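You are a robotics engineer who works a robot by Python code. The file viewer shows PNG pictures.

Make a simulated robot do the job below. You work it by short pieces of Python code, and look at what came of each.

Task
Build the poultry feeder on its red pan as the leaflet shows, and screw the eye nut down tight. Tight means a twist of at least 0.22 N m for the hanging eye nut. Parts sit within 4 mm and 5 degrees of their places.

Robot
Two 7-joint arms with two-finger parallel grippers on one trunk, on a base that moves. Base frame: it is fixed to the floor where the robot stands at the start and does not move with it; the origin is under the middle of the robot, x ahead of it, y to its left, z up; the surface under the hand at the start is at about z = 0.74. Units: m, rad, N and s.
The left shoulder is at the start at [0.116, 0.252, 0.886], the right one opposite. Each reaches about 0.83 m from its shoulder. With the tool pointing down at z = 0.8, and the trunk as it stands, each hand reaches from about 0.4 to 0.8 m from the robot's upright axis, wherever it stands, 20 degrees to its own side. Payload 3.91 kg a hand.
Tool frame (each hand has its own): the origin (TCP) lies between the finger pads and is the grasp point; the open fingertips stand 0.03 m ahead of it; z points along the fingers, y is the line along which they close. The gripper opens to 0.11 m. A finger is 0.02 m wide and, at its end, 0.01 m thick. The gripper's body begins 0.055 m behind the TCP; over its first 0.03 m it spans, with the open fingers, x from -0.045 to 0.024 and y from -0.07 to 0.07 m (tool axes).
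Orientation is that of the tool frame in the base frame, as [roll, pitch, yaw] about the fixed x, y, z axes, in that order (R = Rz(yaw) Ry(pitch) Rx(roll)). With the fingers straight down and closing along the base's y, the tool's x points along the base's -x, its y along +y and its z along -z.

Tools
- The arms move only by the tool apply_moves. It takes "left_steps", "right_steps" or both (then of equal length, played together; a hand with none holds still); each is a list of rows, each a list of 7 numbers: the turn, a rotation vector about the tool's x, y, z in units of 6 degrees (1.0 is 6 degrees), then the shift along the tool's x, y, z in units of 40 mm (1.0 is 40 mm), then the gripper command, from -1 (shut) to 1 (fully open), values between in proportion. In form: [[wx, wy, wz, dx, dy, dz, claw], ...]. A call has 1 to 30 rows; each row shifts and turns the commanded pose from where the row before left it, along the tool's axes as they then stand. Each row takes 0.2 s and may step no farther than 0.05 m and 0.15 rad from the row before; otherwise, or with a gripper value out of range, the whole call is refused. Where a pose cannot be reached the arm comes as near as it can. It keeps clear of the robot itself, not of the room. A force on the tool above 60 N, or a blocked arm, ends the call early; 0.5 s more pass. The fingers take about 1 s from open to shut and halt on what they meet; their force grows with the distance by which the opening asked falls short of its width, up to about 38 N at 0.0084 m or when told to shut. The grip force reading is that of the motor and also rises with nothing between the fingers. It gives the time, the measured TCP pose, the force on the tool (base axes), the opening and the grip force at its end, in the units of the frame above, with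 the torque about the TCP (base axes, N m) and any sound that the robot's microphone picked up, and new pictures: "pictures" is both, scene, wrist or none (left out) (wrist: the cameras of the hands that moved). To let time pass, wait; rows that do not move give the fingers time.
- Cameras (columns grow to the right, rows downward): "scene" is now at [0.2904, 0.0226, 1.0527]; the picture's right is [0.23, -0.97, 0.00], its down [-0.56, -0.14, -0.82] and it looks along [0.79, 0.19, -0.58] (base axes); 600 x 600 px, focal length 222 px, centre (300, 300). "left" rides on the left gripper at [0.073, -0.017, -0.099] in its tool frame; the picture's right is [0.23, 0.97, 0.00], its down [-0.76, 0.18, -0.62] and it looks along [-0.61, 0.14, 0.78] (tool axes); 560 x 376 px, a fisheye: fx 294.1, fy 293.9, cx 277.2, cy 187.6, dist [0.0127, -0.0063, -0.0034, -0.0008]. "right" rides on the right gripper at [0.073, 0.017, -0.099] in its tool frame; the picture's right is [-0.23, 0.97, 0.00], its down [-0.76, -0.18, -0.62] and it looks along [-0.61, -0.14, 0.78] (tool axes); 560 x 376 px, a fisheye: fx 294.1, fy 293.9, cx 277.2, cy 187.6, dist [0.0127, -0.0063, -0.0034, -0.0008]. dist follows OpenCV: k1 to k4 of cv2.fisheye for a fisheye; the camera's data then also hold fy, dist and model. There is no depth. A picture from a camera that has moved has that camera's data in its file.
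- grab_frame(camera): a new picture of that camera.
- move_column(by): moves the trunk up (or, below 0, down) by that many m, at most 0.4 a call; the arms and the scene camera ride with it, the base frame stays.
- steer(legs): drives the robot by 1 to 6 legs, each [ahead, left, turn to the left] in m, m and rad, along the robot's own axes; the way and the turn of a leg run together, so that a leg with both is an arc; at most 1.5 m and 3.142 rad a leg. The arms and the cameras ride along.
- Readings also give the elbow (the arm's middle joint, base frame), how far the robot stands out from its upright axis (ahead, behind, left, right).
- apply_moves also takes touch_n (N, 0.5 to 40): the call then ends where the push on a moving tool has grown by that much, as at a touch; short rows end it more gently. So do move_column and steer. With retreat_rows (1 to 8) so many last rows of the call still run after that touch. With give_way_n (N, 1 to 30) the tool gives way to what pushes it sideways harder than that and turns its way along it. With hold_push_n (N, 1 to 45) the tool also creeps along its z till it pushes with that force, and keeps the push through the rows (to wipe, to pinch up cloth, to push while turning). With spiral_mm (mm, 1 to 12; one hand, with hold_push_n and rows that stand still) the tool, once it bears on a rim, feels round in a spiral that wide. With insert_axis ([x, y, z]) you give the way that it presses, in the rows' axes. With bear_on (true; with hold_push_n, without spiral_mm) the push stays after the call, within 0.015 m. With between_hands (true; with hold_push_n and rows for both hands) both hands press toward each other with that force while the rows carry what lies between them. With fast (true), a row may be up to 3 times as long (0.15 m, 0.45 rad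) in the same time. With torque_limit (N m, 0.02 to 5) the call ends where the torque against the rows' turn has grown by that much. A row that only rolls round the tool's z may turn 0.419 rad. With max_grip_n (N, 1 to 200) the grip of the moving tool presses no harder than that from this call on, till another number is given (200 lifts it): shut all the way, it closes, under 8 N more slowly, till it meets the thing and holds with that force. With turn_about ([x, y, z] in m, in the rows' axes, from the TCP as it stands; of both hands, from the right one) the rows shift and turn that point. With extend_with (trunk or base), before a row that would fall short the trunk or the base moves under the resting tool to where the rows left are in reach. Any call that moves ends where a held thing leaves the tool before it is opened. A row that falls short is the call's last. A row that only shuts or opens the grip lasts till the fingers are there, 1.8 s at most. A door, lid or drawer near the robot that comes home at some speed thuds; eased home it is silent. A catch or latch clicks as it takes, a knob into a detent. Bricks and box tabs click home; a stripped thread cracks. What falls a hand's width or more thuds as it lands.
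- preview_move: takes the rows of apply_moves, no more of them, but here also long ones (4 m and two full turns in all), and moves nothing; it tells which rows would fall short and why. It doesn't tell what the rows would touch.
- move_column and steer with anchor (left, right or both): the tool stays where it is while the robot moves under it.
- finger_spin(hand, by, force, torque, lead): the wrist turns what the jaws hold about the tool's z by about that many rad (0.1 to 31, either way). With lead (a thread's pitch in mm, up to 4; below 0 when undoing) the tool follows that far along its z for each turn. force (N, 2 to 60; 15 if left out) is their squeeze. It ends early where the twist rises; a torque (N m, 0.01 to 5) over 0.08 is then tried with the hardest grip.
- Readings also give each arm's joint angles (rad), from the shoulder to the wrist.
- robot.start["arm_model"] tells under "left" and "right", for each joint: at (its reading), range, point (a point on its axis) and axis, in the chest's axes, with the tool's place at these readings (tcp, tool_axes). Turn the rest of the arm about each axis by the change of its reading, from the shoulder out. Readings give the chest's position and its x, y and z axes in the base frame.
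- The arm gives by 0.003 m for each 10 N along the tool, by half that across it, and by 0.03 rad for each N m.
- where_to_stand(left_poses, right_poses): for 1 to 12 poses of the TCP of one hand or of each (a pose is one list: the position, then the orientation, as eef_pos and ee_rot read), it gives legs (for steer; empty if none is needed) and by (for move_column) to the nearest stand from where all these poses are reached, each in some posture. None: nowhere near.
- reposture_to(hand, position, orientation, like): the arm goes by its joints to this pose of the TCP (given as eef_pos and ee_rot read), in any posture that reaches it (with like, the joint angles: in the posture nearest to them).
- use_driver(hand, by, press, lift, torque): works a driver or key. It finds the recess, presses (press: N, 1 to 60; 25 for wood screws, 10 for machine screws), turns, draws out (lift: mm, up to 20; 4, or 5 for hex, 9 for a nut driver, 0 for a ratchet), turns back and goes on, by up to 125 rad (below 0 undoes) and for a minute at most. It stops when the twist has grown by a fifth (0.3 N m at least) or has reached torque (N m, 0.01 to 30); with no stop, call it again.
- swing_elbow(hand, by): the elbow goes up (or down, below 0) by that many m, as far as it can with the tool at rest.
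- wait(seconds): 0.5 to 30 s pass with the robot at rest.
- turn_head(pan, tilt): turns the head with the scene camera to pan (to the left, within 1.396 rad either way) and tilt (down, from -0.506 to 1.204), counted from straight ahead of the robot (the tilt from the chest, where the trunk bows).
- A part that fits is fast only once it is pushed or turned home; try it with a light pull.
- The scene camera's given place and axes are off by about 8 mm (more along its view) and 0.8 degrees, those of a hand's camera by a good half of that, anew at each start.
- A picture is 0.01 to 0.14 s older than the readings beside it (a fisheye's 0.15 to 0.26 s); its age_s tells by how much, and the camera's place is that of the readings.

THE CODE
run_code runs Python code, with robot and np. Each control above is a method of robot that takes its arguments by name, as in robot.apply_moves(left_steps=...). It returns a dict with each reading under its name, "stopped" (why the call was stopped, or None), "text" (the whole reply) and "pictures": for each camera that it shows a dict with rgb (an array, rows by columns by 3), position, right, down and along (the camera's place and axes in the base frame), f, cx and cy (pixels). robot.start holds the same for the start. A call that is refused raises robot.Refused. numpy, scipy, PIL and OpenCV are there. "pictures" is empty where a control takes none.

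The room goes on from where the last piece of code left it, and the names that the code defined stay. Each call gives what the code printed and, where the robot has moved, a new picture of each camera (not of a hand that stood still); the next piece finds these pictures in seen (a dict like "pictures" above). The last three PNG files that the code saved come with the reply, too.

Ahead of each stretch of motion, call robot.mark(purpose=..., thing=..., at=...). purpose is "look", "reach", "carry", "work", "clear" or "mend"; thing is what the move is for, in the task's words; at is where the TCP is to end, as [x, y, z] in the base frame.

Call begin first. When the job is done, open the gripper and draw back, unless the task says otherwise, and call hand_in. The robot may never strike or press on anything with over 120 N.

Request:
begin()

```text
The code runs in /workdir/runs/start0.
t: 0.0
left_eef_pos: [0.3992, 0.3366, 1.0357]
left_ee_rot: [3.14, -0.001, -3.139]
left_force: [0.3, -0.5, 0.4]
left_ft_torque: [-0.01, 0.02, 0.02]
left_grip_width: 0.11
left_grip_force: 0.0
left_joint angles: [0.66, 2.279, 0.698, 1.782, 2.429, -1.861, 0.635]
left_elbow: [0.1578, 0.489, 1.1173]
right_eef_pos: [0.494, -0.0678, 0.9897]
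right_ee_rot: [-3.141, 0.002, -3.14]
right_force: [0.4, 0.4, 0.2]
right_ft_torque: [-0.01, 0.01, 0.0]
right_grip_width: 0.11
right_grip_force: 0.1
right_joint angles: [2.761, 0.311, -1.278, 1.482, -1.133, 2.011, -1.805]
right_elbow: [0.4028, -0.3243, 1.0399]
trunk travel left (down, up): [-0.15, 0.364]
robot x, y, heading: [-0.0014, 0.0007, 0.006]
stands out: [0.539, 0.324, 0.573, 0.4]
chest position: [0.1009, 0.0005, 0.8997]
chest axes: [[0.7435, 0.0, -0.6687], [0.0, 1.0, 0.0], [0.6687, 0.0, 0.7435]]
head pan, tilt: [0.236, 0.616]
at 0 s; pictures: scene, right, left
```

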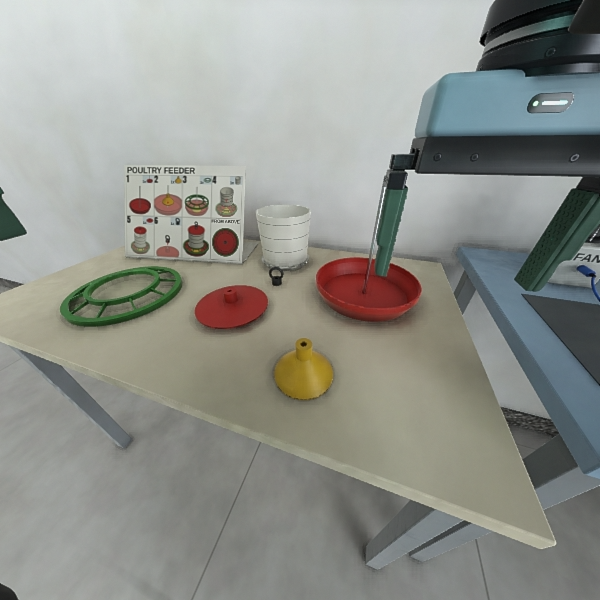

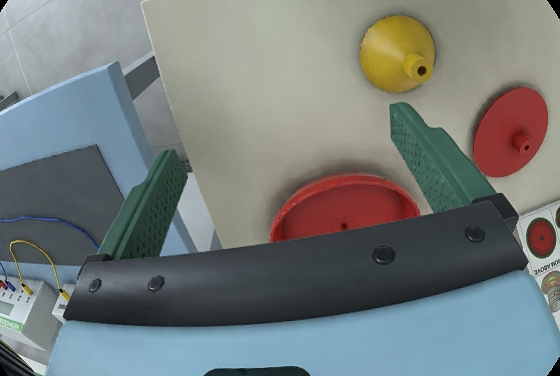

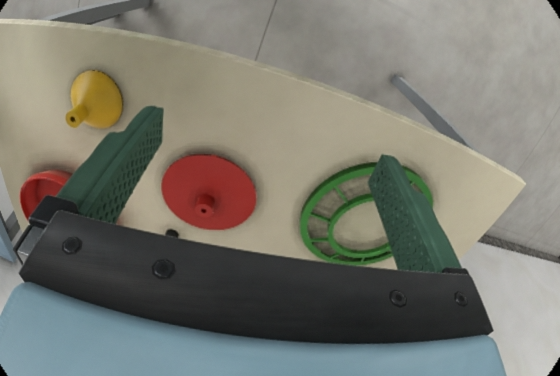

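```python
from PIL import Image
import cv2, json
print(robot.start.keys())
for k,v in robot.start['pictures'].items():
    print(k,{a:(b if a!='rgb' else b.shape) for a,b in v.items()})
print(robot.start['arm_model'])
sc=robot.start['pictures']['scene']['rgb']
def crop(img,box,s,name):
    im=Image.fromarray(img).crop(box); im=im.resize((im.width*s,im.height*s),Image.BICUBIC); im.save(name)
crop(sc,(115,155,260,275),8,'leaf.png')
crop(sc,(180,160,440,410),4,'parts.png')
```

```text
dict_keys(['stopped', 'text', 't', 'left_eef_pos', 'left_ee_rot', 'left_force', 'left_ft_torque', 'left_grip_width', 'left_grip_force', 'left_joint angles', 'left_elbow', 'right_eef_pos', 'right_ee_rot', 'right_force', 'right_ft_torque', 'right_grip_width', 'right_grip_force', 'right_joint angles', 'right_elbow', 'trunk travel left (down, up)', 'robot x, y, heading', 'stands out', 'chest position', 'chest axes', 'head pan, tilt', 'pictures', 'arm_model'])
scene {'position': array([0.2904, 0.0226, 1.0527]), 'right': array([ 0.2338, -0.9723,  0.    ]), 'down': array([-0.5625, -0.1353, -0.8156]), 'along': array([ 0.793 ,  0.1907, -0.5786]), 'f': 221.8, 'cx': 300.0, 'cy': 300.0, 'age_s': 0.026, 'rgb': (600, 600, 3)}
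right {'position': array([ 0.4203, -0.0511,  1.0898]), 'right': array([2.274e-01, 9.738e-01, 7.000e-04]), 'down': array([ 0.7603, -0.1779,  0.6247]), 'along': array([ 0.6084, -0.1416, -0.7809]), 'f': 294.1, 'cx': 277.2, 'cy': 187.6, 'fy': 293.9, 'dist': array([ 0.0127, -0.0063, -0.0034, -0.0008]), 'model': 'fisheye', 'age_s': 0.245, 'rgb': (376, 560, 3)}
left {'position': array([0.3257, 0.3185, 1.1324]), 'right': array([-2.277e-01,  9.737e-01, -6.000e-04]), 'down': array([0.7616, 0.1786, 0.623 ]), 'along': array([ 0.6067,  0.1413, -0.7822]), 'f': 294.1, 'cx': 277.2, 'cy': 187.6, 'fy': 293.9, 'dist': array([ 0.0127, -0.0063, -0.0034, -0.0008]), 'model': 'fisheye', 'age_s': 0.229, 'rgb': (376, 560, 3)}
{'left': {'at': [0.65973, 2.2794, 0.69883, 1.78233, 2.42863, -1.86017, 0.63617], 'range': [[-1.15192, 2.96706], [-0.40143, 2.56563], [-2.56563, 2.56563], [0.03491, 2.51327], [-2.86234, 2.86234], [-2.00713, 2.00713], [-3.00197, 3.00197]], 'point': [[0.02, 0.182, 0.0], [0.02, 0.252, 0.0], [-0.0198, 0.3278, 0.0513], [-0.1036, 0.4921, 0.1968], [-0.0757, 0.4559, 0.2888], [0.0042, 0.3371, 0.441], [0.041, 0.3371, 0.4001]], 'axis': [[0.0, -1.0, 0.0], [0.7902, 0.0, 0.6128], [0.3988, -0.7592, -0.5143], [0.8646, 0.4983, -0.0651], [-0.3826, 0.5687, -0.7282], [-0.4409, -0.805, -0.397], [-0.669, -0.0002, 0.7433]], 'slides': [False, False, False, False, False, False, False], 'tcp': [0.1313, 0.3371, 0.2997], 'tool_axes': [[-0.7433, -0.001, -0.669], [-0.0009, 1.0, -0.0005], [0.669, 0.0002, -0.7433]]}, 'right': {'at': [2.76181, 0.31049, -1.27671, 1.48196, -1.13254, 2.00992, -1.80432], 'range': [[-1.15192, 2.96706], [-0.40143, 2.56563], [-2.56563, 2.56563], [0.03491, 2.51327], [-2.86234, 2.86234], [-2.00713, 2.00713], [-3.00197, 3.00197]], 'point': [[0.02, -0.182, 0.0], [0.02, -0.252, 0.0], [0.0552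, -0.2825, 0.0883], [0.1327, -0.3263, 0.3057], [0.131, -0.2513, 0.3759], [0.1041, -0.0674, 0.4712], [0.1409, -0.0674, 0.4303]], 'axis': [[0.0, -1.0, 0.0], [0.9287, 0.0, -0.3707], [0.353, -0.3055, 0.8843], [-0.9217, -0.276, 0.2726], [-0.1288, 0.8806, 0.4559], [-0.7225, 0.2316, -0.6515], [0.6696, -0.0003, -0.7427]], 'slides': [False, False, False, False, False, False, False], 'tcp': [0.2313, -0.0674, 0.33], 'tool_axes': [[-0.7427, 0.0002, -0.6696], [0.0003, 1.0, -0.0001], [0.6696, -0.0003, -0.7427]]}}
at 0 s; pictures: leaf.png, parts.png
```

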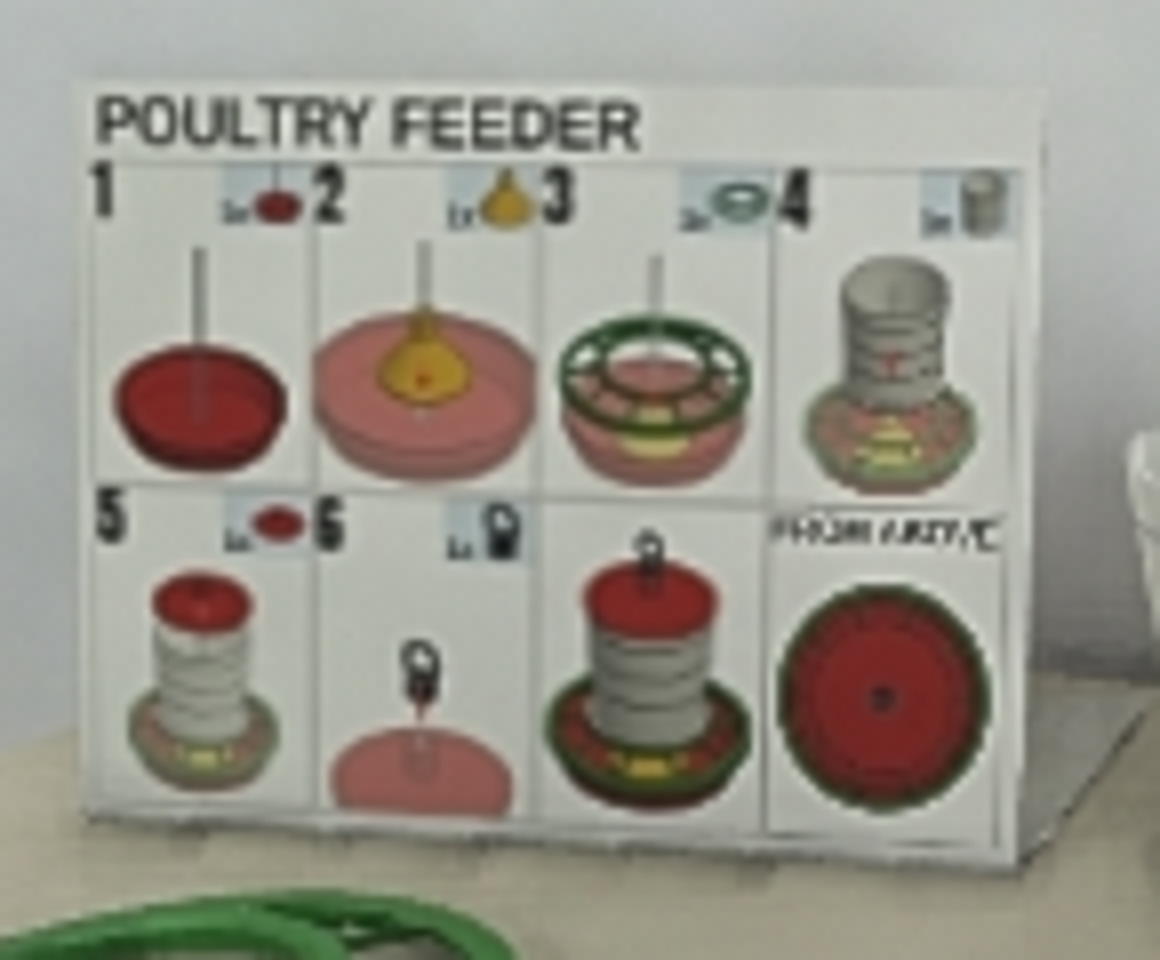

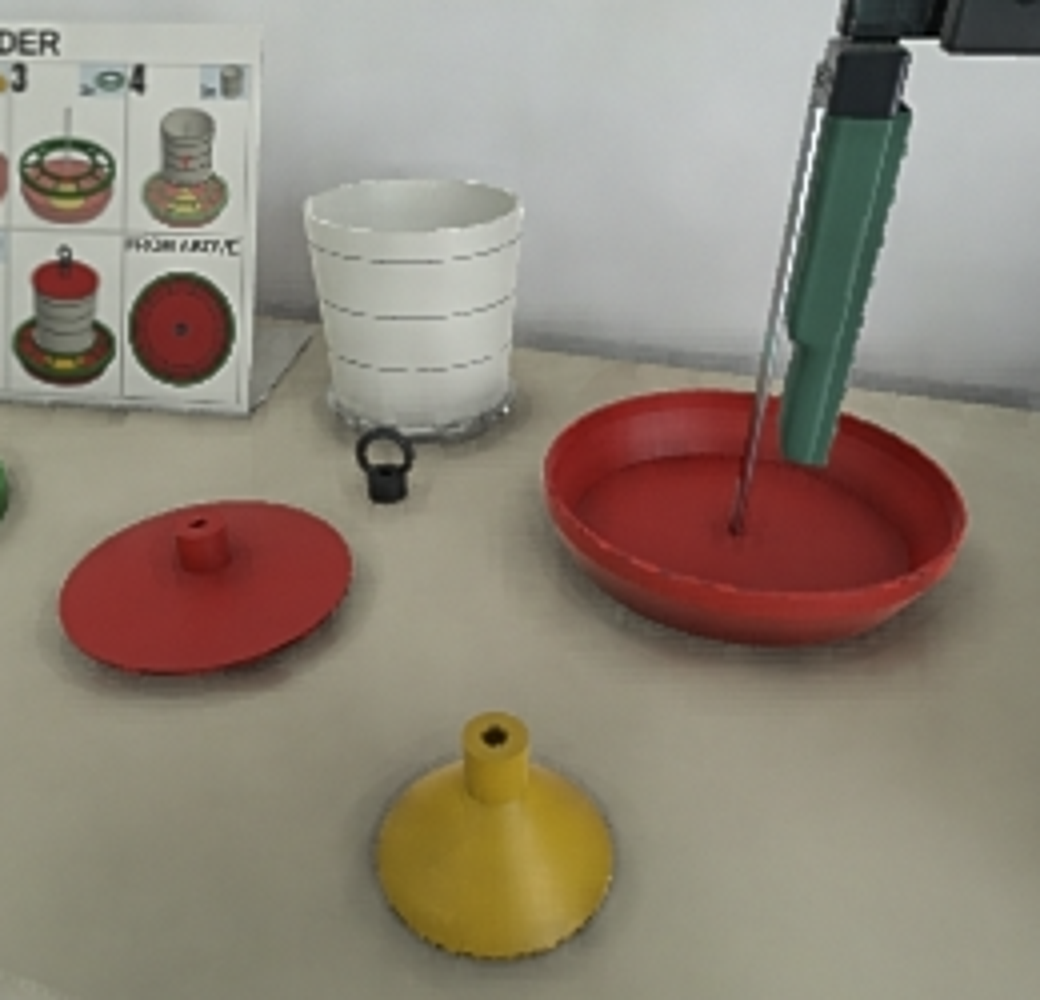

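```python
from scipy.spatial.transform import Rotation as Rot
from scipy.optimize import least_squares
np.set_printoptions(precision=4,suppress=True,linewidth=160)
def axes(c): return np.array([c['right'],c['down'],c['along']],float)
def ray(c,u,v):
    x=(u-c['cx'])/c['f']; y=(v-c['cy'])/c.get('fy',c['f'])
    if c.get('model')=='fisheye':
        td=np.hypot(x,y); k=c['dist']; t=td
        for _ in range(20): t=td/(1+k[0]*t**2+k[1]*t**4+k[2]*t**6+k[3]*t**8)
        d=np.array([x/td*np.sin(t),y/td*np.sin(t),np.cos(t)]) if td>1e-9 else np.array([0,0,1.])
    else: d=np.array([x,y,1.])
    d=axes(c).T@d
    return d/np.linalg.norm(d)
def proj(c,P):
    P=np.atleast_2d(P); q=(P-c['position'])@axes(c).T
    if c.get('model')=='fisheye':
        r=np.hypot(q[:,0],q[:,1])+1e-12; t=np.arctan2(r,q[:,2]); k=c['dist']
        td=t*(1+k[0]*t**2+k[1]*t**4+k[2]*t**6+k[3]*t**8)
        return np.c_[c['cx']+c['f']*td*q[:,0]/r,c['cy']+c['fy']*td*q[:,1]/r]
    return np.c_[c['cx']+c['f']*q[:,0]/q[:,2],c['cy']+c['f']*q[:,1]/q[:,2]]
def onz(c,u,v,z):
    d=ray(c,u,v); return c['position']+d*(z-c['position'][2])/d[2]
def tri(obs):
    A=np.zeros((3,3));b=np.zeros(3)
    for c,u,v in obs:
        d=ray(c,u,v);M=np.eye(3)-np.outer(d,d);A+=M;b+=M@c['position']
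    p=np.linalg.solve(A,b)
    return p,[proj(c,p)[0]-np.array([u,v]) for c,u,v in obs]
def avg(cam,n=8):
    fr=[robot.grab_frame(camera=cam) for _ in range(n)]
    cs=[f['pictures'][cam] for f in fr]
    c=dict(cs[-1]); c['rgb']=np.mean([x['rgb'].astype(float) for x in cs],0).round().astype(np.uint8); return c
from PIL import ImageDraw
def zoom(c,box,s,name,curves=(),pts=(),grid=True,gain=1.0):
    img=c['rgb'] if isinstance(c,dict) else c
    img=np.clip(img.astype(float)*gain,0,255).astype(np.uint8)
    im=Image.fromarray(img).crop(box); im=im.resize((im.width*s,im.height*s),Image.BICUBIC); d=ImageDraw.Draw(im)
    f=lambda p:((p[0]-box[0]+.5)*s,(p[1]-box[1]+.5)*s)
    if grid:
        st=10 if s>=4 else 20
        for x in range((box[0]//st+1)*st,box[2],st):
            X=f((x,0))[0]; d.line([(X,0),(X,8)],fill=(0,0,255)); d.text((X-8,9),str(x),fill=(0,0,255))
        for y in range((box[1]//st+1)*st,box[3],st):
            Y=f((0,y))[1]; d.line([(0,Y),(8,Y)],fill=(0,0,255)); d.text((10,Y-5),str(y),fill=(0,0,255))
    for cu in curves:
        for p in proj(c,cu): X,Y=f(p); d.ellipse([X-1,Y-1,X+1,Y+1],fill=(0,255,255))
    for p in pts:
        X,Y=f(p); d.ellipse([X-2,Y-2,X+2,Y+2],fill=(255,0,255))
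    if name: im.save(name)
    return im
def circ(x,y,z,r,n=72):
    a=np.linspace(0,2*np.pi,n,endpoint=False); return np.c_[x+r*np.cos(a),y+r*np.sin(a),np.full(n,z)]
S0=avg('scene');R0=avg('right');L0=avg('left')
print(robot.grab_frame(camera='scene')['text'])
zoom(S0,(240,190,330,300),10,'a.png')
zoom(S0,(50,250,200,340),8,'b.png')
zoom(S0,(305,150,435,330),6,'c.png')
```

```text
taken
at 0 s; pictures: a.png, b.png, c.png
```

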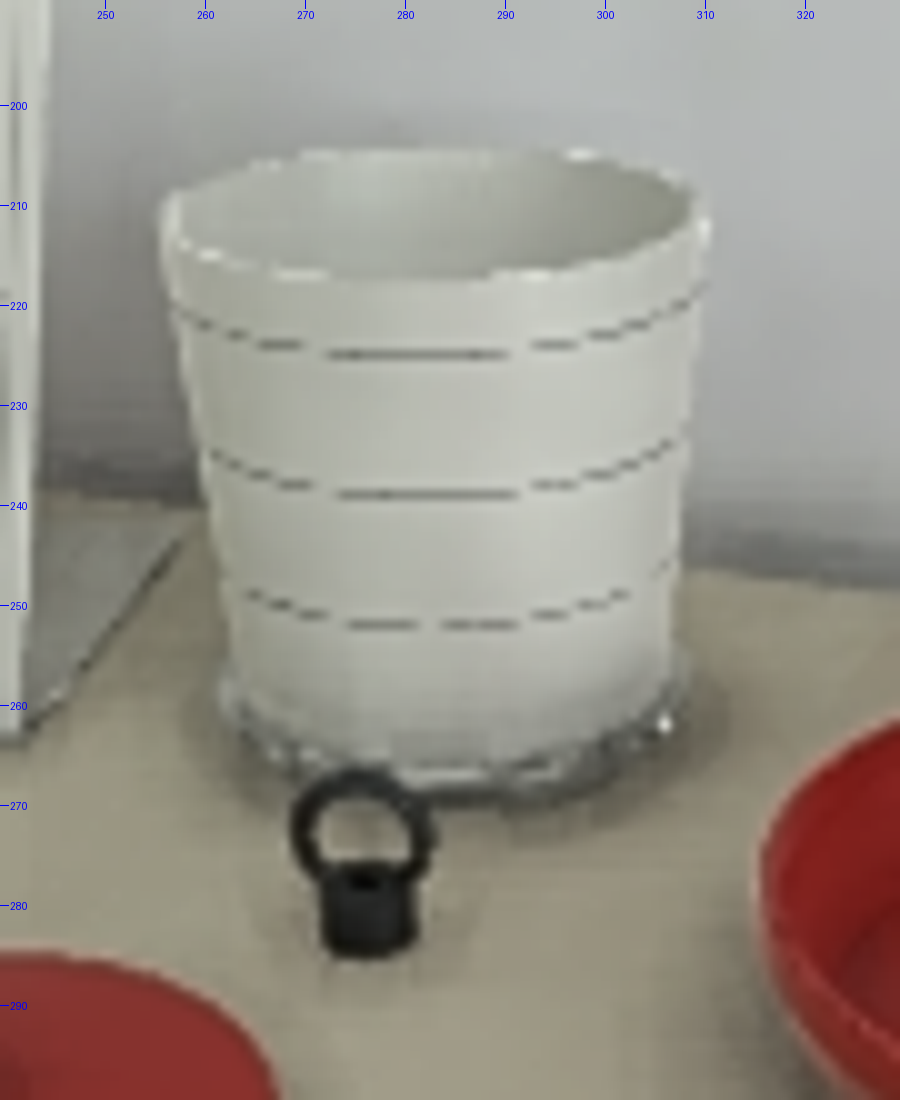

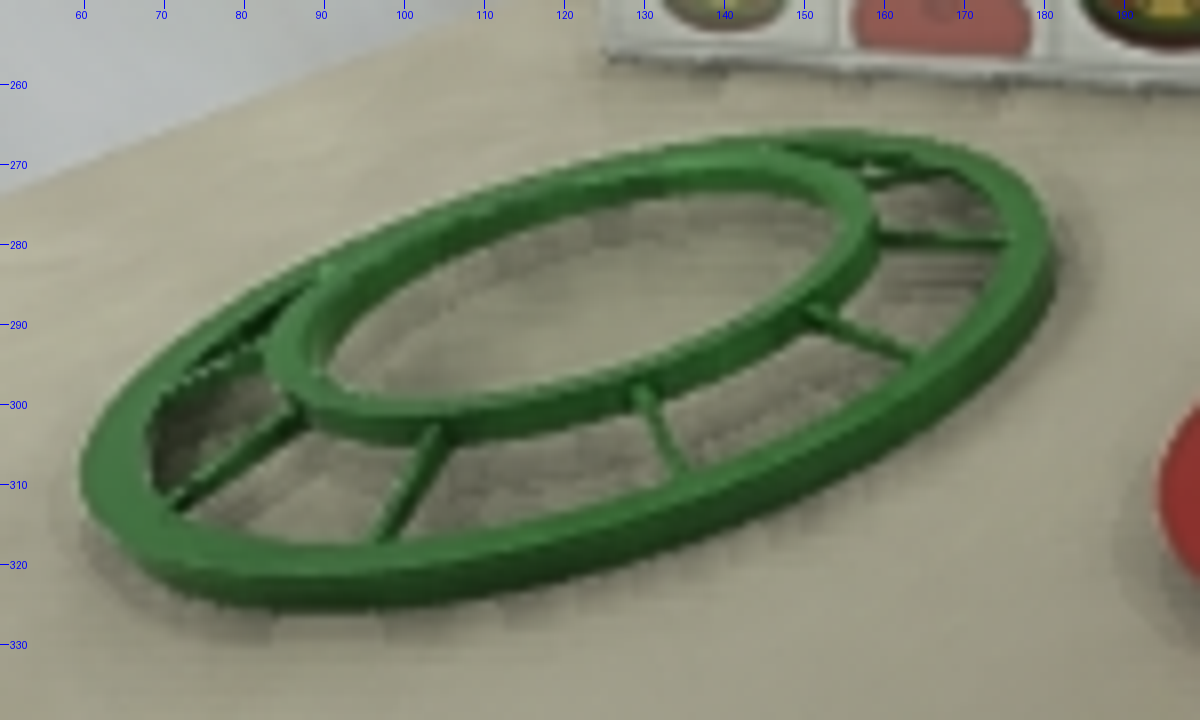

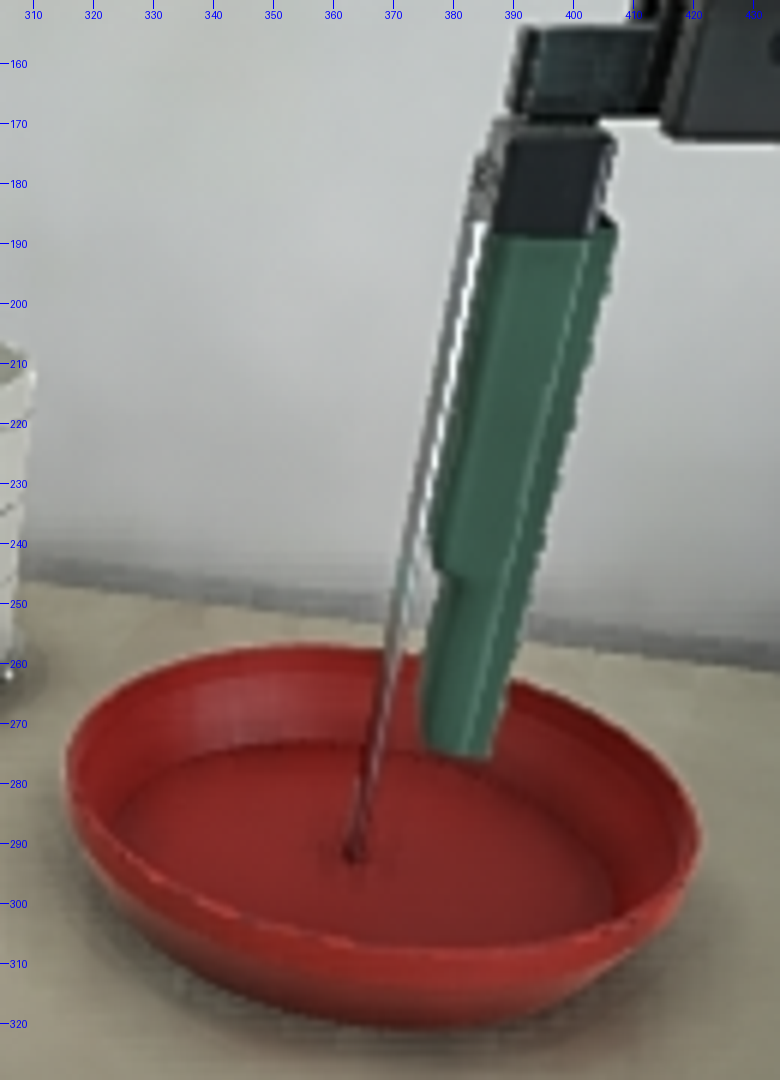

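```python
zoom(R0,(340,0,560,250),5,'a.png')
zoom(L0,(10,50,280,260),5,'b.png')
zoom(S0,(185,275,345,410),7,'c.png')
```

```text
at 0 s; pictures: a.png, b.png, c.png
```

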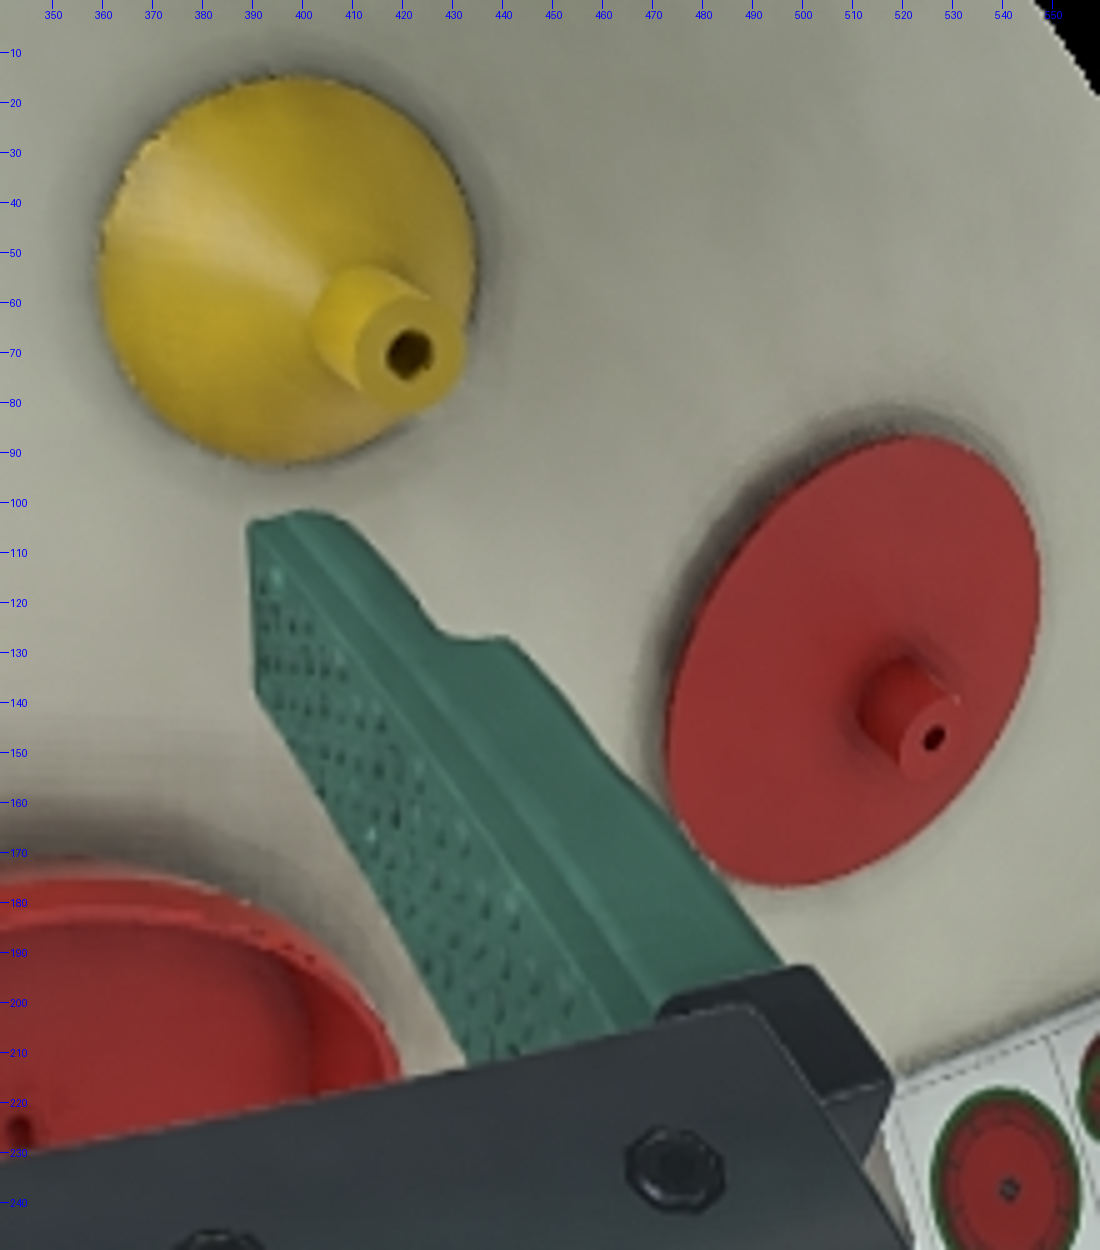

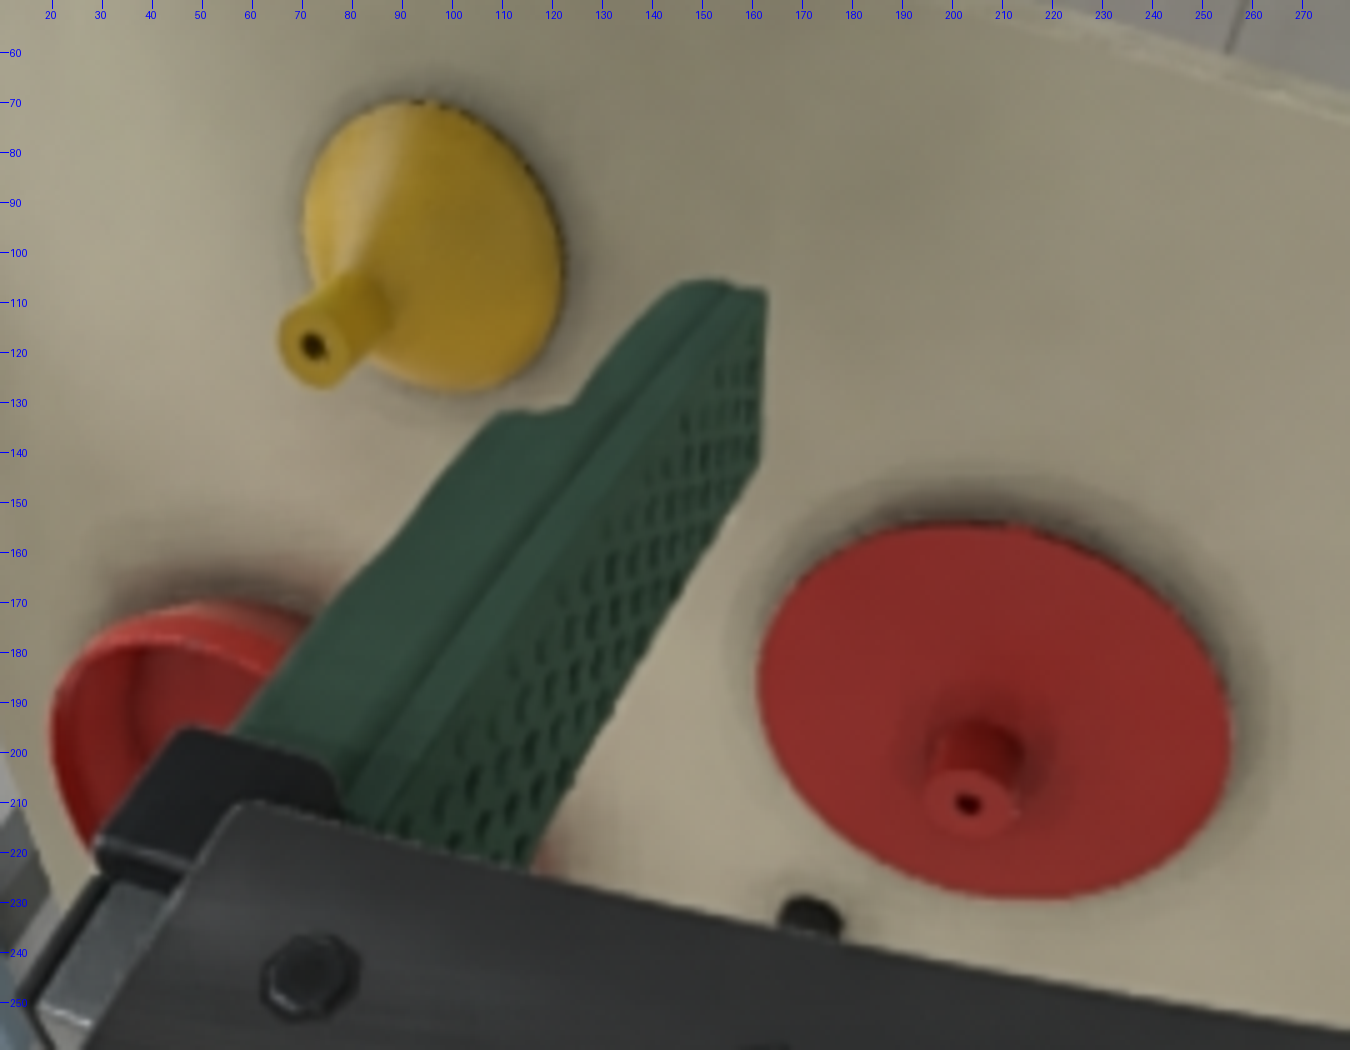

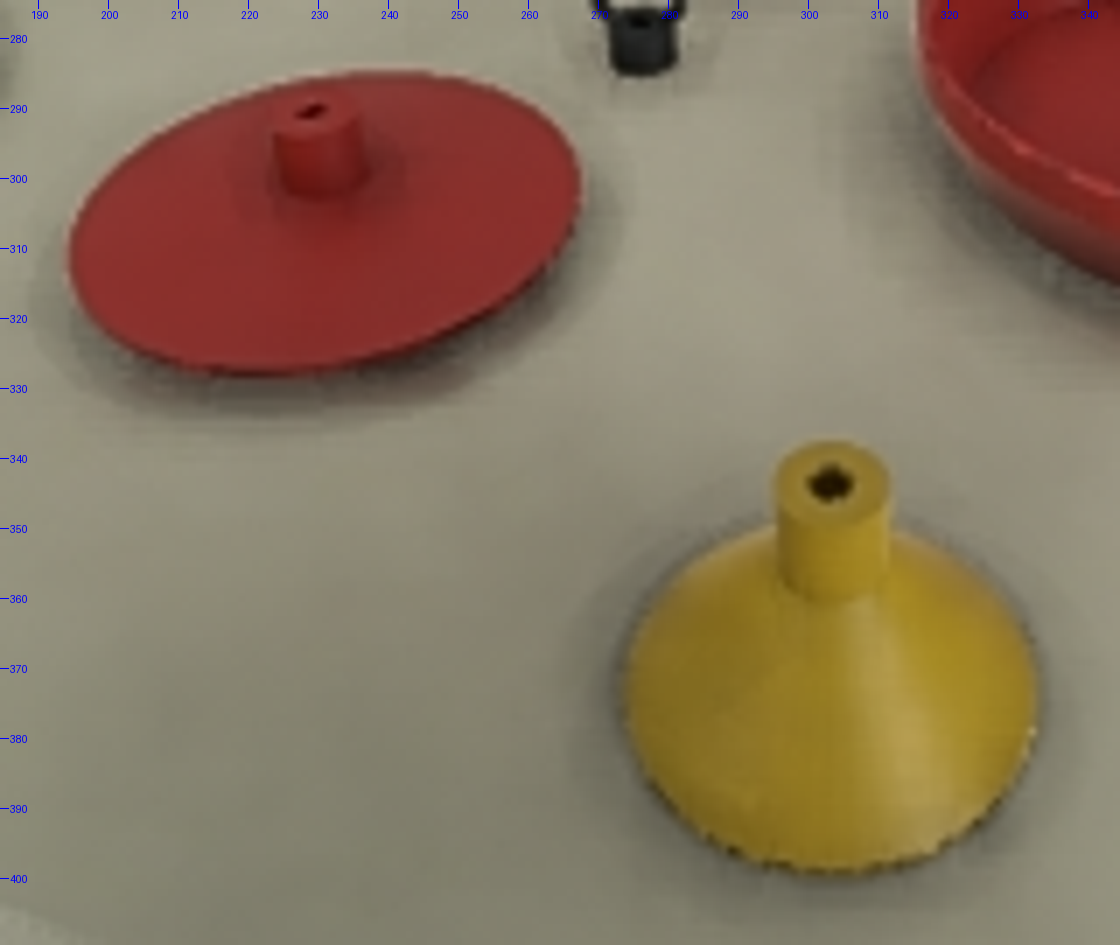

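```python
zoom(L0,(290,145,450,275),7,'a.png')
zoom(S0,(120,170,250,225),10,'b.png',grid=False)
zoom(S0,(120,212,250,267),10,'c.png',grid=False)
```

```text
at 0 s; pictures: a.png, b.png, c.png
```

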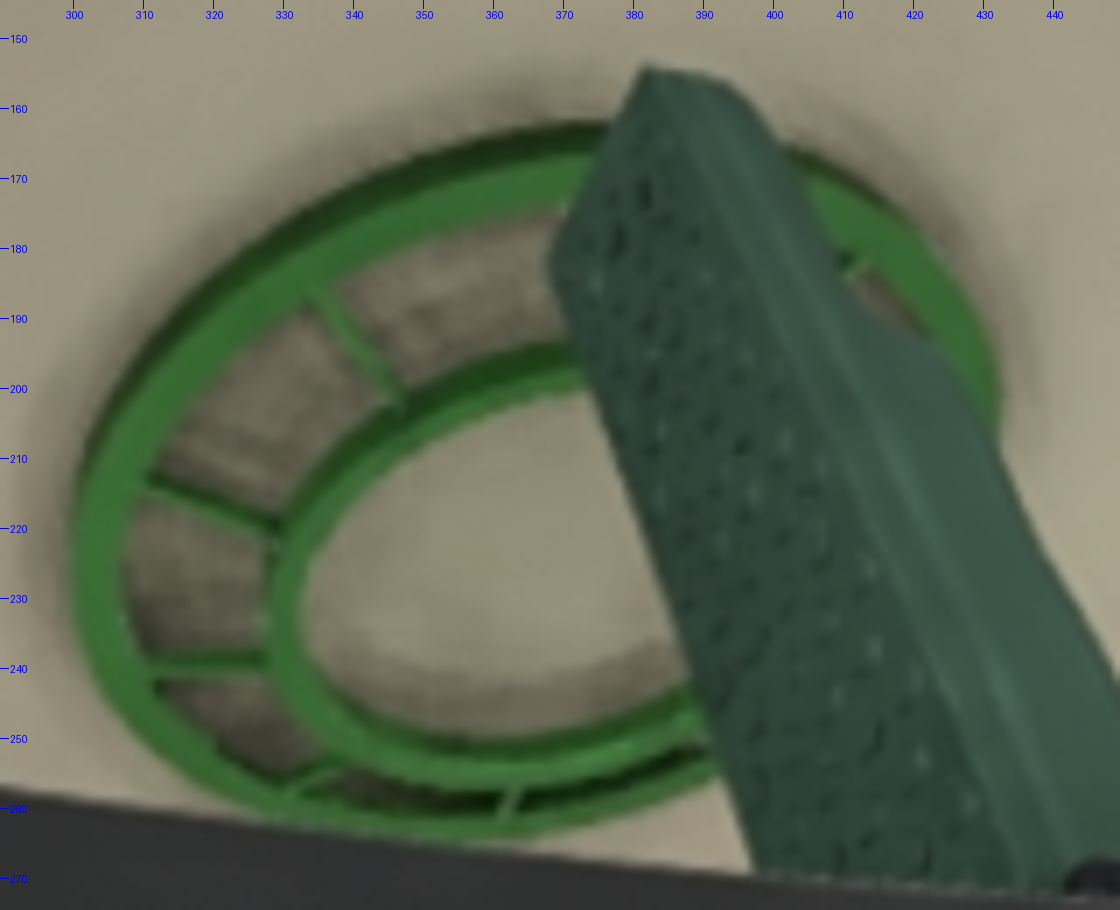

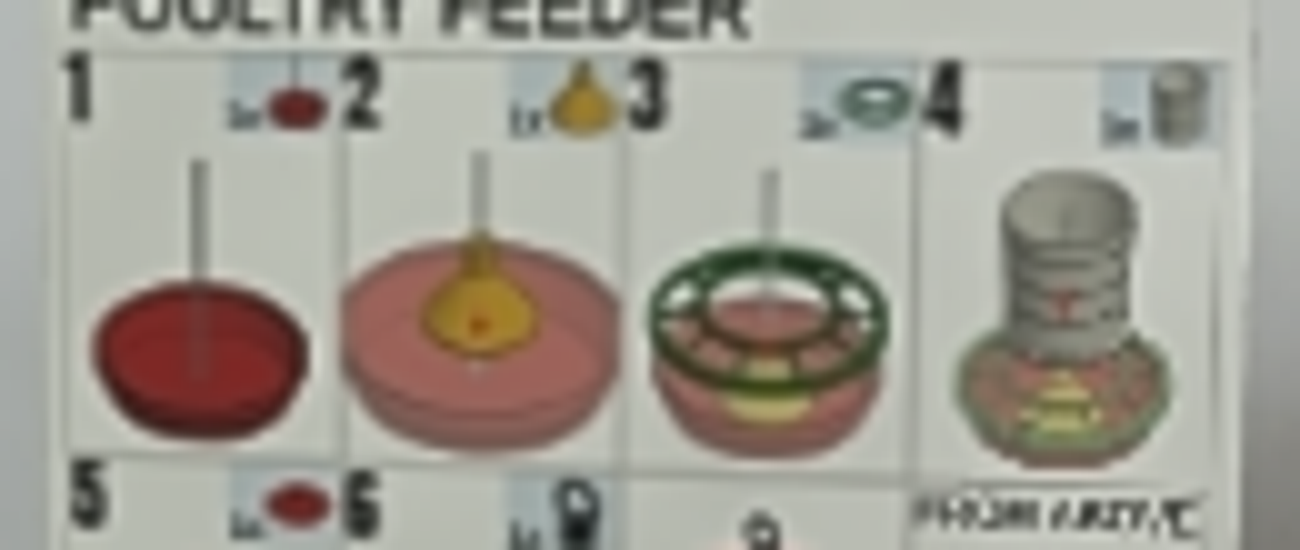

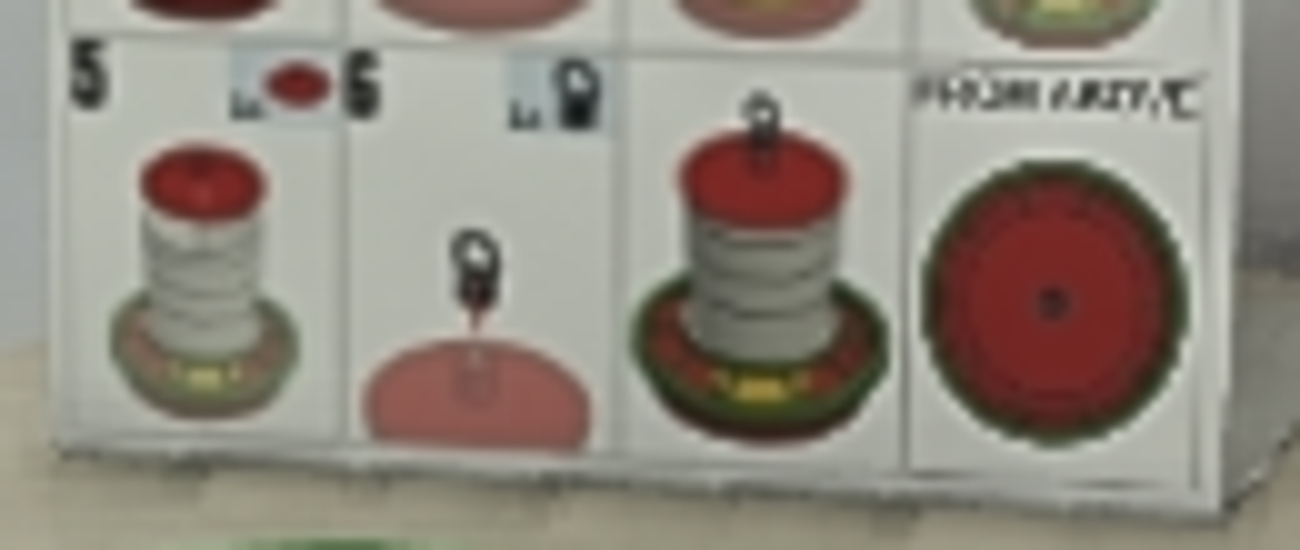

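```python
print('cone top',tri([(S0,303,343.5),(R0,421.3,70),(L0,72.3,118.7)]))
print('cone top RL',tri([(R0,421.3,70),(L0,72.3,118.7)]))
print('lid top',tri([(S0,229,290.3),(R0,526.2,147),(L0,203,210.3)]))
print('lid top RL',tri([(R0,526.2,147),(L0,203,210.3)]))
print('rod base',tri([(S0,363.2,291.5),(R0,343.5,225.5)]))
def fitc(obs,x0,fix={}):
    # obs: list of (cam, pts); params x,y,z,r
    names=['x','y','z','r']; free=[i for i,n in enumerate(names) if n not in fix]
    def full(p):
        q=np.array(x0,float); q[free]=p
        for i,n in enumerate(names):
            if n in fix:q[i]=fix[n]
        return q
    def res(p):
        q=full(p); out=[]
        for c,pts in obs:
            cu=proj(c,circ(*q,n=720))
            for u in pts:
                d=cu-np.array(u); i=np.argmin((d**2).sum(1)); t=cu[(i+1)%720]-cu[i-1]; t/=np.linalg.norm(t)
                out.append(d[i,0]*t[1]-d[i,1]*t[0])
        return np.array(out)
    r=least_squares(res,np.array(x0,float)[free],x_scale=0.001,diff_step=None,loss='soft_l1')
    return full(r.x),np.sqrt(np.mean(res(r.x)**2))
def contour(c,mask,seed):
    n,lab=cv2.connectedComponents(mask.astype(np.uint8)); m=(lab==lab[seed[1],seed[0]]).astype(np.uint8)
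    m4=cv2.resize(m.astype(np.float32),None,fx=4,fy=4,interpolation=cv2.INTER_LINEAR)>0.5
    cs,_=cv2.findContours(m4.astype(np.uint8),cv2.RETR_EXTERNAL,cv2.CHAIN_APPROX_NONE)
    p=max(cs,key=len)[:,0,:].astype(float); return (p+.5)/4-.5
def red(c):
    a=c['rgb'].astype(float); return (a[...,0]>1.55*a[...,1])&(a[...,0]>1.5*a[...,2])
def yel(c):
    a=c['rgb'].astype(float); return (a[...,0]>1.5*a[...,2])&(a[...,1]>1.4*a[...,2])
lidobs=[(S0,contour(S0,red(S0),(230,315))[::15]),(R0,contour(R0,red(R0),(500,130))[::15]),(L0,contour(L0,red(L0),(200,180))[::15])]
print('lid rim',fitc(lidobs,[.6,.25,.745,.07]))
for o in lidobs: print(fitc([o],[.6,.25,.745,.07],{'z':.745}))
print('cone base',fitc([(S0,[(274,374),(333,375),(303,399),(289,395.5),(320,395),(278,360),(329,360)]),(R0,[(359.5,52),(398,14.5),(434.5,52),(397,92.5),(370,27),(370,81),(424,25)]),(L0,[(70.5,93),(94,69.5),(122.3,102),(103,128),(114,80),(77,76)])],[.5,.07,.74,.045]))
print('pan rim',fitc([(S0,[(315.3,278),(356,257),(421.3,289),(382,307.5),(345,302),(405,303),(325,265),(405,269),(322,292)])],[.7,0,.78,.1],{'z':.785}))
for z in [.74]:
    print('nut',onz(S0,276.3,283,z),'hopper front',onz(S0,284,269,z),'rod base',onz(S0,363.2,291.5,z+.004))
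    print('corners',onz(S0,555,543,z),onz(S0,440,263,z),onz(S0,0,338,z),onz(S0,125,256,z),onz(S0,242,263.5,z))
```

```text
cone top (array([0.5184, 0.0736, 0.8123]), [array([-0.5019, -2.5063]), array([-2.4052, -1.6966]), array([ 0.6678, -0.8326])])
cone top RL (array([0.5187, 0.0746, 0.8155]), [array([-0.2598, -0.6348]), array([0.0017, 0.4605])])
lid top (array([0.6594, 0.2748, 0.7907]), [array([-0.6169, -2.9185]), array([-2.2419, -1.2459]), array([ 0.7477, -1.9488])])
lid top RL (array([0.658 , 0.2746, 0.7966]), [array([0.0277, 0.0988]), array([-0.0187, -0.1002])])
rod base (array([ 0.8057, -0.0229,  0.7342]), [array([-0.6724, -0.6003]), array([-1.2088, -0.5932])])
lid rim (array([0.6594, 0.2754, 0.7572, 0.0834]), np.float64(2.060428397790717))
(array([0.6592, 0.2743, 0.745 , 0.0831]), np.float64(0.3968760889446748))
(array([0.6686, 0.2891, 0.745 , 0.087 ]), np.float64(0.5355923127634732))
(array([0.6711, 0.2736, 0.745 , 0.0862]), np.float64(0.4007730558397564))
cone base (array([0.5191, 0.0744, 0.7473, 0.0501]), np.float64(1.4324295254257082))
pan rim (array([ 0.786 , -0.0223,  0.785 ,  0.1217]), np.float64(1.0891282454957123))
nut [0.7819 0.2074 0.74  ] hopper front [0.8657 0.2109 0.74  ] rod base [ 0.7874 -0.0232  0.744 ]
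corners [ 0.385  -0.2058  0.74  ] [ 1.0213 -0.2604  0.74  ] [0.456 0.668 0.74 ] [0.8307 0.7613 0.74  ] [0.8705 0.3514 0.74  ]
at 0 s; pictures: none, as the robot has not moved
```

```python
def online(c,u,v,xy):
    d=ray(c,u,v); o=c['position']; t=((np.array(xy)-o[:2])@d[:2])/(d[:2]@d[:2]); return o+t*d
print('rodtop',online(S0,388,169.5,(0.788,-0.023)),online(S0,385,186,(0.788,-0.023)))
print('leg R',onz(S0,375,568,0),onz(S0,415,560,0),'leg L',onz(S0,122,447,0), 'dark',onz(S0,8,592,0.0),onz(S0,8,592,0.2),onz(S0,8,592,0.5))
print('hop top',fitc([(S0,[(255.7,211),(283,204.3),(310.5,211),(283,217.5),(265,215.8),(300,215.8),(266,205.8),(301,205.5)])],[.93,.23,.9,.075],{'r':.075}))
print('hop bot',fitc([(S0,[(261.3,259),(308.3,257),(284,269),(270,266.5),(299,266)])],[.93,.23,.74,.075],{'z':.74}))
print('grille out',fitc([(S0,[(59.5,308),(88,325.5),(130,318.5),(160,304),(181.5,282),(70,322),(175,294)])],[.66,.52,.74,.125],{'z':.74}))
print('grille inner ring top inner edge',fitc([(S0,[(89.5,295),(102,299.5),(130,294.5),(150,285),(154.5,277),(140,270.5),(110,277),(95,286)])],[.66,.52,.76,.065],{'z':.765}))
AM=robot.start['arm_model']
def fk(side,q,full=False):
    m=AM[side]; R=np.eye(3); t=np.zeros(3); pts=[];axs=[]
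    for i in range(7):
        a=np.array(m['axis'][i]);a/=np.linalg.norm(a); p=np.array(m['point'][i])
        pts.append(R@p+t); axs.append(R@a)
        Ri=Rot.from_rotvec(a*(q[i]-m['at'][i])).as_matrix()
        t=R@(p-Ri@p)+t; R=R@Ri
    P=R@np.array(m['tcp'])+t; Rt=R@np.array(m['tool_axes']).T
    return (P,Rt,np.array(pts),np.array(axs)) if full else (P,Rt)
st=robot.start
C=np.array(st['chest axes']).T; cp=np.array(st['chest position'])
for s in ['left','right']:
    P,Rt,pts,axs=fk(s,st[s+'_joint angles'],True); print(s,C@P+cp,'\n',C@Rt,'\n',pts@C.T+cp)
    P,Rt,pts,axs=fk(s,np.zeros(7),True); print('zero',P,'\n',Rt,'\n',pts,'\n',axs)
```

```text
rodtop [ 0.7878 -0.0246  1.0123] [ 0.7878 -0.0251  0.985 ]
leg R [ 0.4199 -0.1804  0.    ] [ 0.4652 -0.3012  0.    ] leg L [0.5092 0.8516 0.    ] dark [0.1277 0.8461 0.    ] [0.1586 0.6897 0.2   ] [0.205 0.455 0.5  ]
hop top (array([0.9055, 0.2179, 0.9007, 0.075 ]), np.float64(0.17888229545043974))
hop bot (array([0.9439, 0.2312, 0.74  , 0.078 ]), np.float64(0.22624202379270292))
grille out (array([0.6527, 0.5703, 0.74  , 0.1306]), np.float64(0.5582424018398946))
grille inner ring top inner edge (array([0.6497, 0.5618, 0.765 , 0.068 ]), np.float64(0.38910638783282453))
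left [0.3988 0.3379 1.0347] 
 [[-1.     -0.0005 -0.0007]
 [-0.0005  1.     -0.0002]
 [ 0.0007 -0.0001 -1.    ]] 
 [[0.1158 0.1825 0.8863]
 [0.1158 0.2525 0.8863]
 [0.1205 0.3283 0.9511]
 [0.1554 0.4927 1.1152]
 [0.2377 0.4566 1.1649]
 [0.399  0.338  1.2247]
 [0.399  0.3379 1.1697]]
zero [ 0.0199  0.252  -0.8301] 
 [[-1.      0.     -0.0003]
 [ 0.      1.      0.0001]
 [ 0.0003  0.0002 -1.    ]] 
 [[ 0.02    0.182   0.    ]
 [ 0.02    0.252   0.    ]
 [ 0.02    0.252  -0.0998]
 [ 0.05    0.252  -0.3328]
 [ 0.02    0.252  -0.431 ]
 [ 0.02    0.252  -0.64  ]
 [ 0.02    0.252  -0.695 ]] 
 [[ 0.     -1.      0.    ]
 [ 1.      0.     -0.0001]
 [ 0.0001 -0.0001  1.    ]
 [-0.     -1.     -0.0001]
 [ 0.0002 -0.0001  1.    ]
 [ 0.     -1.     -0.0001]
 [ 0.0003 -0.0001  1.    ]]
right [ 0.4939 -0.0674  0.9898] 
 [[-1.      0.0006  0.0002]
 [ 0.0007  1.     -0.0023]
 [-0.0002 -0.0023 -1.    ]] 
 [[ 0.1158 -0.1815  0.8863]
 [ 0.1158 -0.2515  0.8863]
 [ 0.201  -0.282   0.9284]
 [ 0.4041 -0.326   1.038 ]
 [ 0.4499 -0.251   1.0912]
 [ 0.4939 -0.067   1.1798]
 [ 0.4939 -0.0671  1.1248]]
zero [ 0.02   -0.2518 -0.83  ] 
 [[-1.     -0.      0.    ]
 [ 0.      1.      0.0001]
 [-0.      0.0001 -1.    ]] 
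 [[ 0.02   -0.182   0.    ]
 [ 0.02   -0.252   0.    ]
 [ 0.02   -0.252  -0.0998]
 [ 0.0501 -0.2519 -0.3328]
 [ 0.0201 -0.2519 -0.4311]
 [ 0.02   -0.2518 -0.64  ]
 [ 0.02   -0.2519 -0.695 ]] 
 [[ 0.     -1.      0.    ]
 [-1.      0.     -0.    ]
 [-0.      0.     -1.    ]
 [ 0.     -1.     -0.    ]
 [ 0.      0.0001 -1.    ]
 [-0.     -1.     -0.0001]
 [ 0.      0.0001 -1.    ]]
at 0 s; pictures: none, as the robot has not moved
```

```python
robot.mark(purpose='look',thing='room under the table for the base',at=list(st['right_eef_pos']))
r=robot.turn_head(pan=0.1,tilt=1.15)
print(r['text'])
S1=avg('scene',4)
print({k:v for k,v in S1.items() if k!='rgb'})
zoom(S1,(0,0,600,600),2,'a.png')
```

```text
t: 1.2
left_eef_pos: [0.3992, 0.3366, 1.0356]
left_ee_rot: [3.14, -0.001, -3.139]
left_force: [0.5, 0.0, 0.3]
left_ft_torque: [-0.01, -0.01, -0.02]
left_grip_width: 0.11
left_grip_force: 0.0
left_joint angles: [0.66, 2.279, 0.698, 1.782, 2.429, -1.861, 0.637]
left_elbow: [0.1578, 0.489, 1.1173]
right_eef_pos: [0.494, -0.0678, 0.9897]
right_ee_rot: [-3.141, 0.002, -3.14]
right_force: [-0.7, -1.0, 0.7]
right_ft_torque: [-0.01, -0.01, 0.0]
right_grip_width: 0.11
right_grip_force: 0.2
right_joint angles: [2.761, 0.311, -1.278, 1.482, -1.133, 2.011, -1.805]
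right_elbow: [0.4028, -0.3243, 1.0399]
trunk travel left (down, up): [-0.15, 0.364]
robot x, y, heading: [-0.0014, 0.0007, 0.006]
stands out: [0.539, 0.324, 0.573, 0.4]
chest position: [0.1009, 0.0005, 0.8997]
chest axes: [[0.7435, 0.0, -0.6687], [0.0, 1.0, 0.0], [0.6687, 0.0, 0.7435]]
head pan, tilt: [0.168, 0.883]
cut short: leg 1
{'position': array([0.2786, 0.0138, 1.0288]), 'right': array([ 0.1663, -0.9861,  0.    ]), 'down': array([-0.7615, -0.1284, -0.6354]), 'along': array([ 0.6265,  0.1057, -0.7722]), 'f': 221.8, 'cx': 300.0, 'cy': 300.0, 'age_s': 0.038}
at 1 s; pictures: scene, a.png
```

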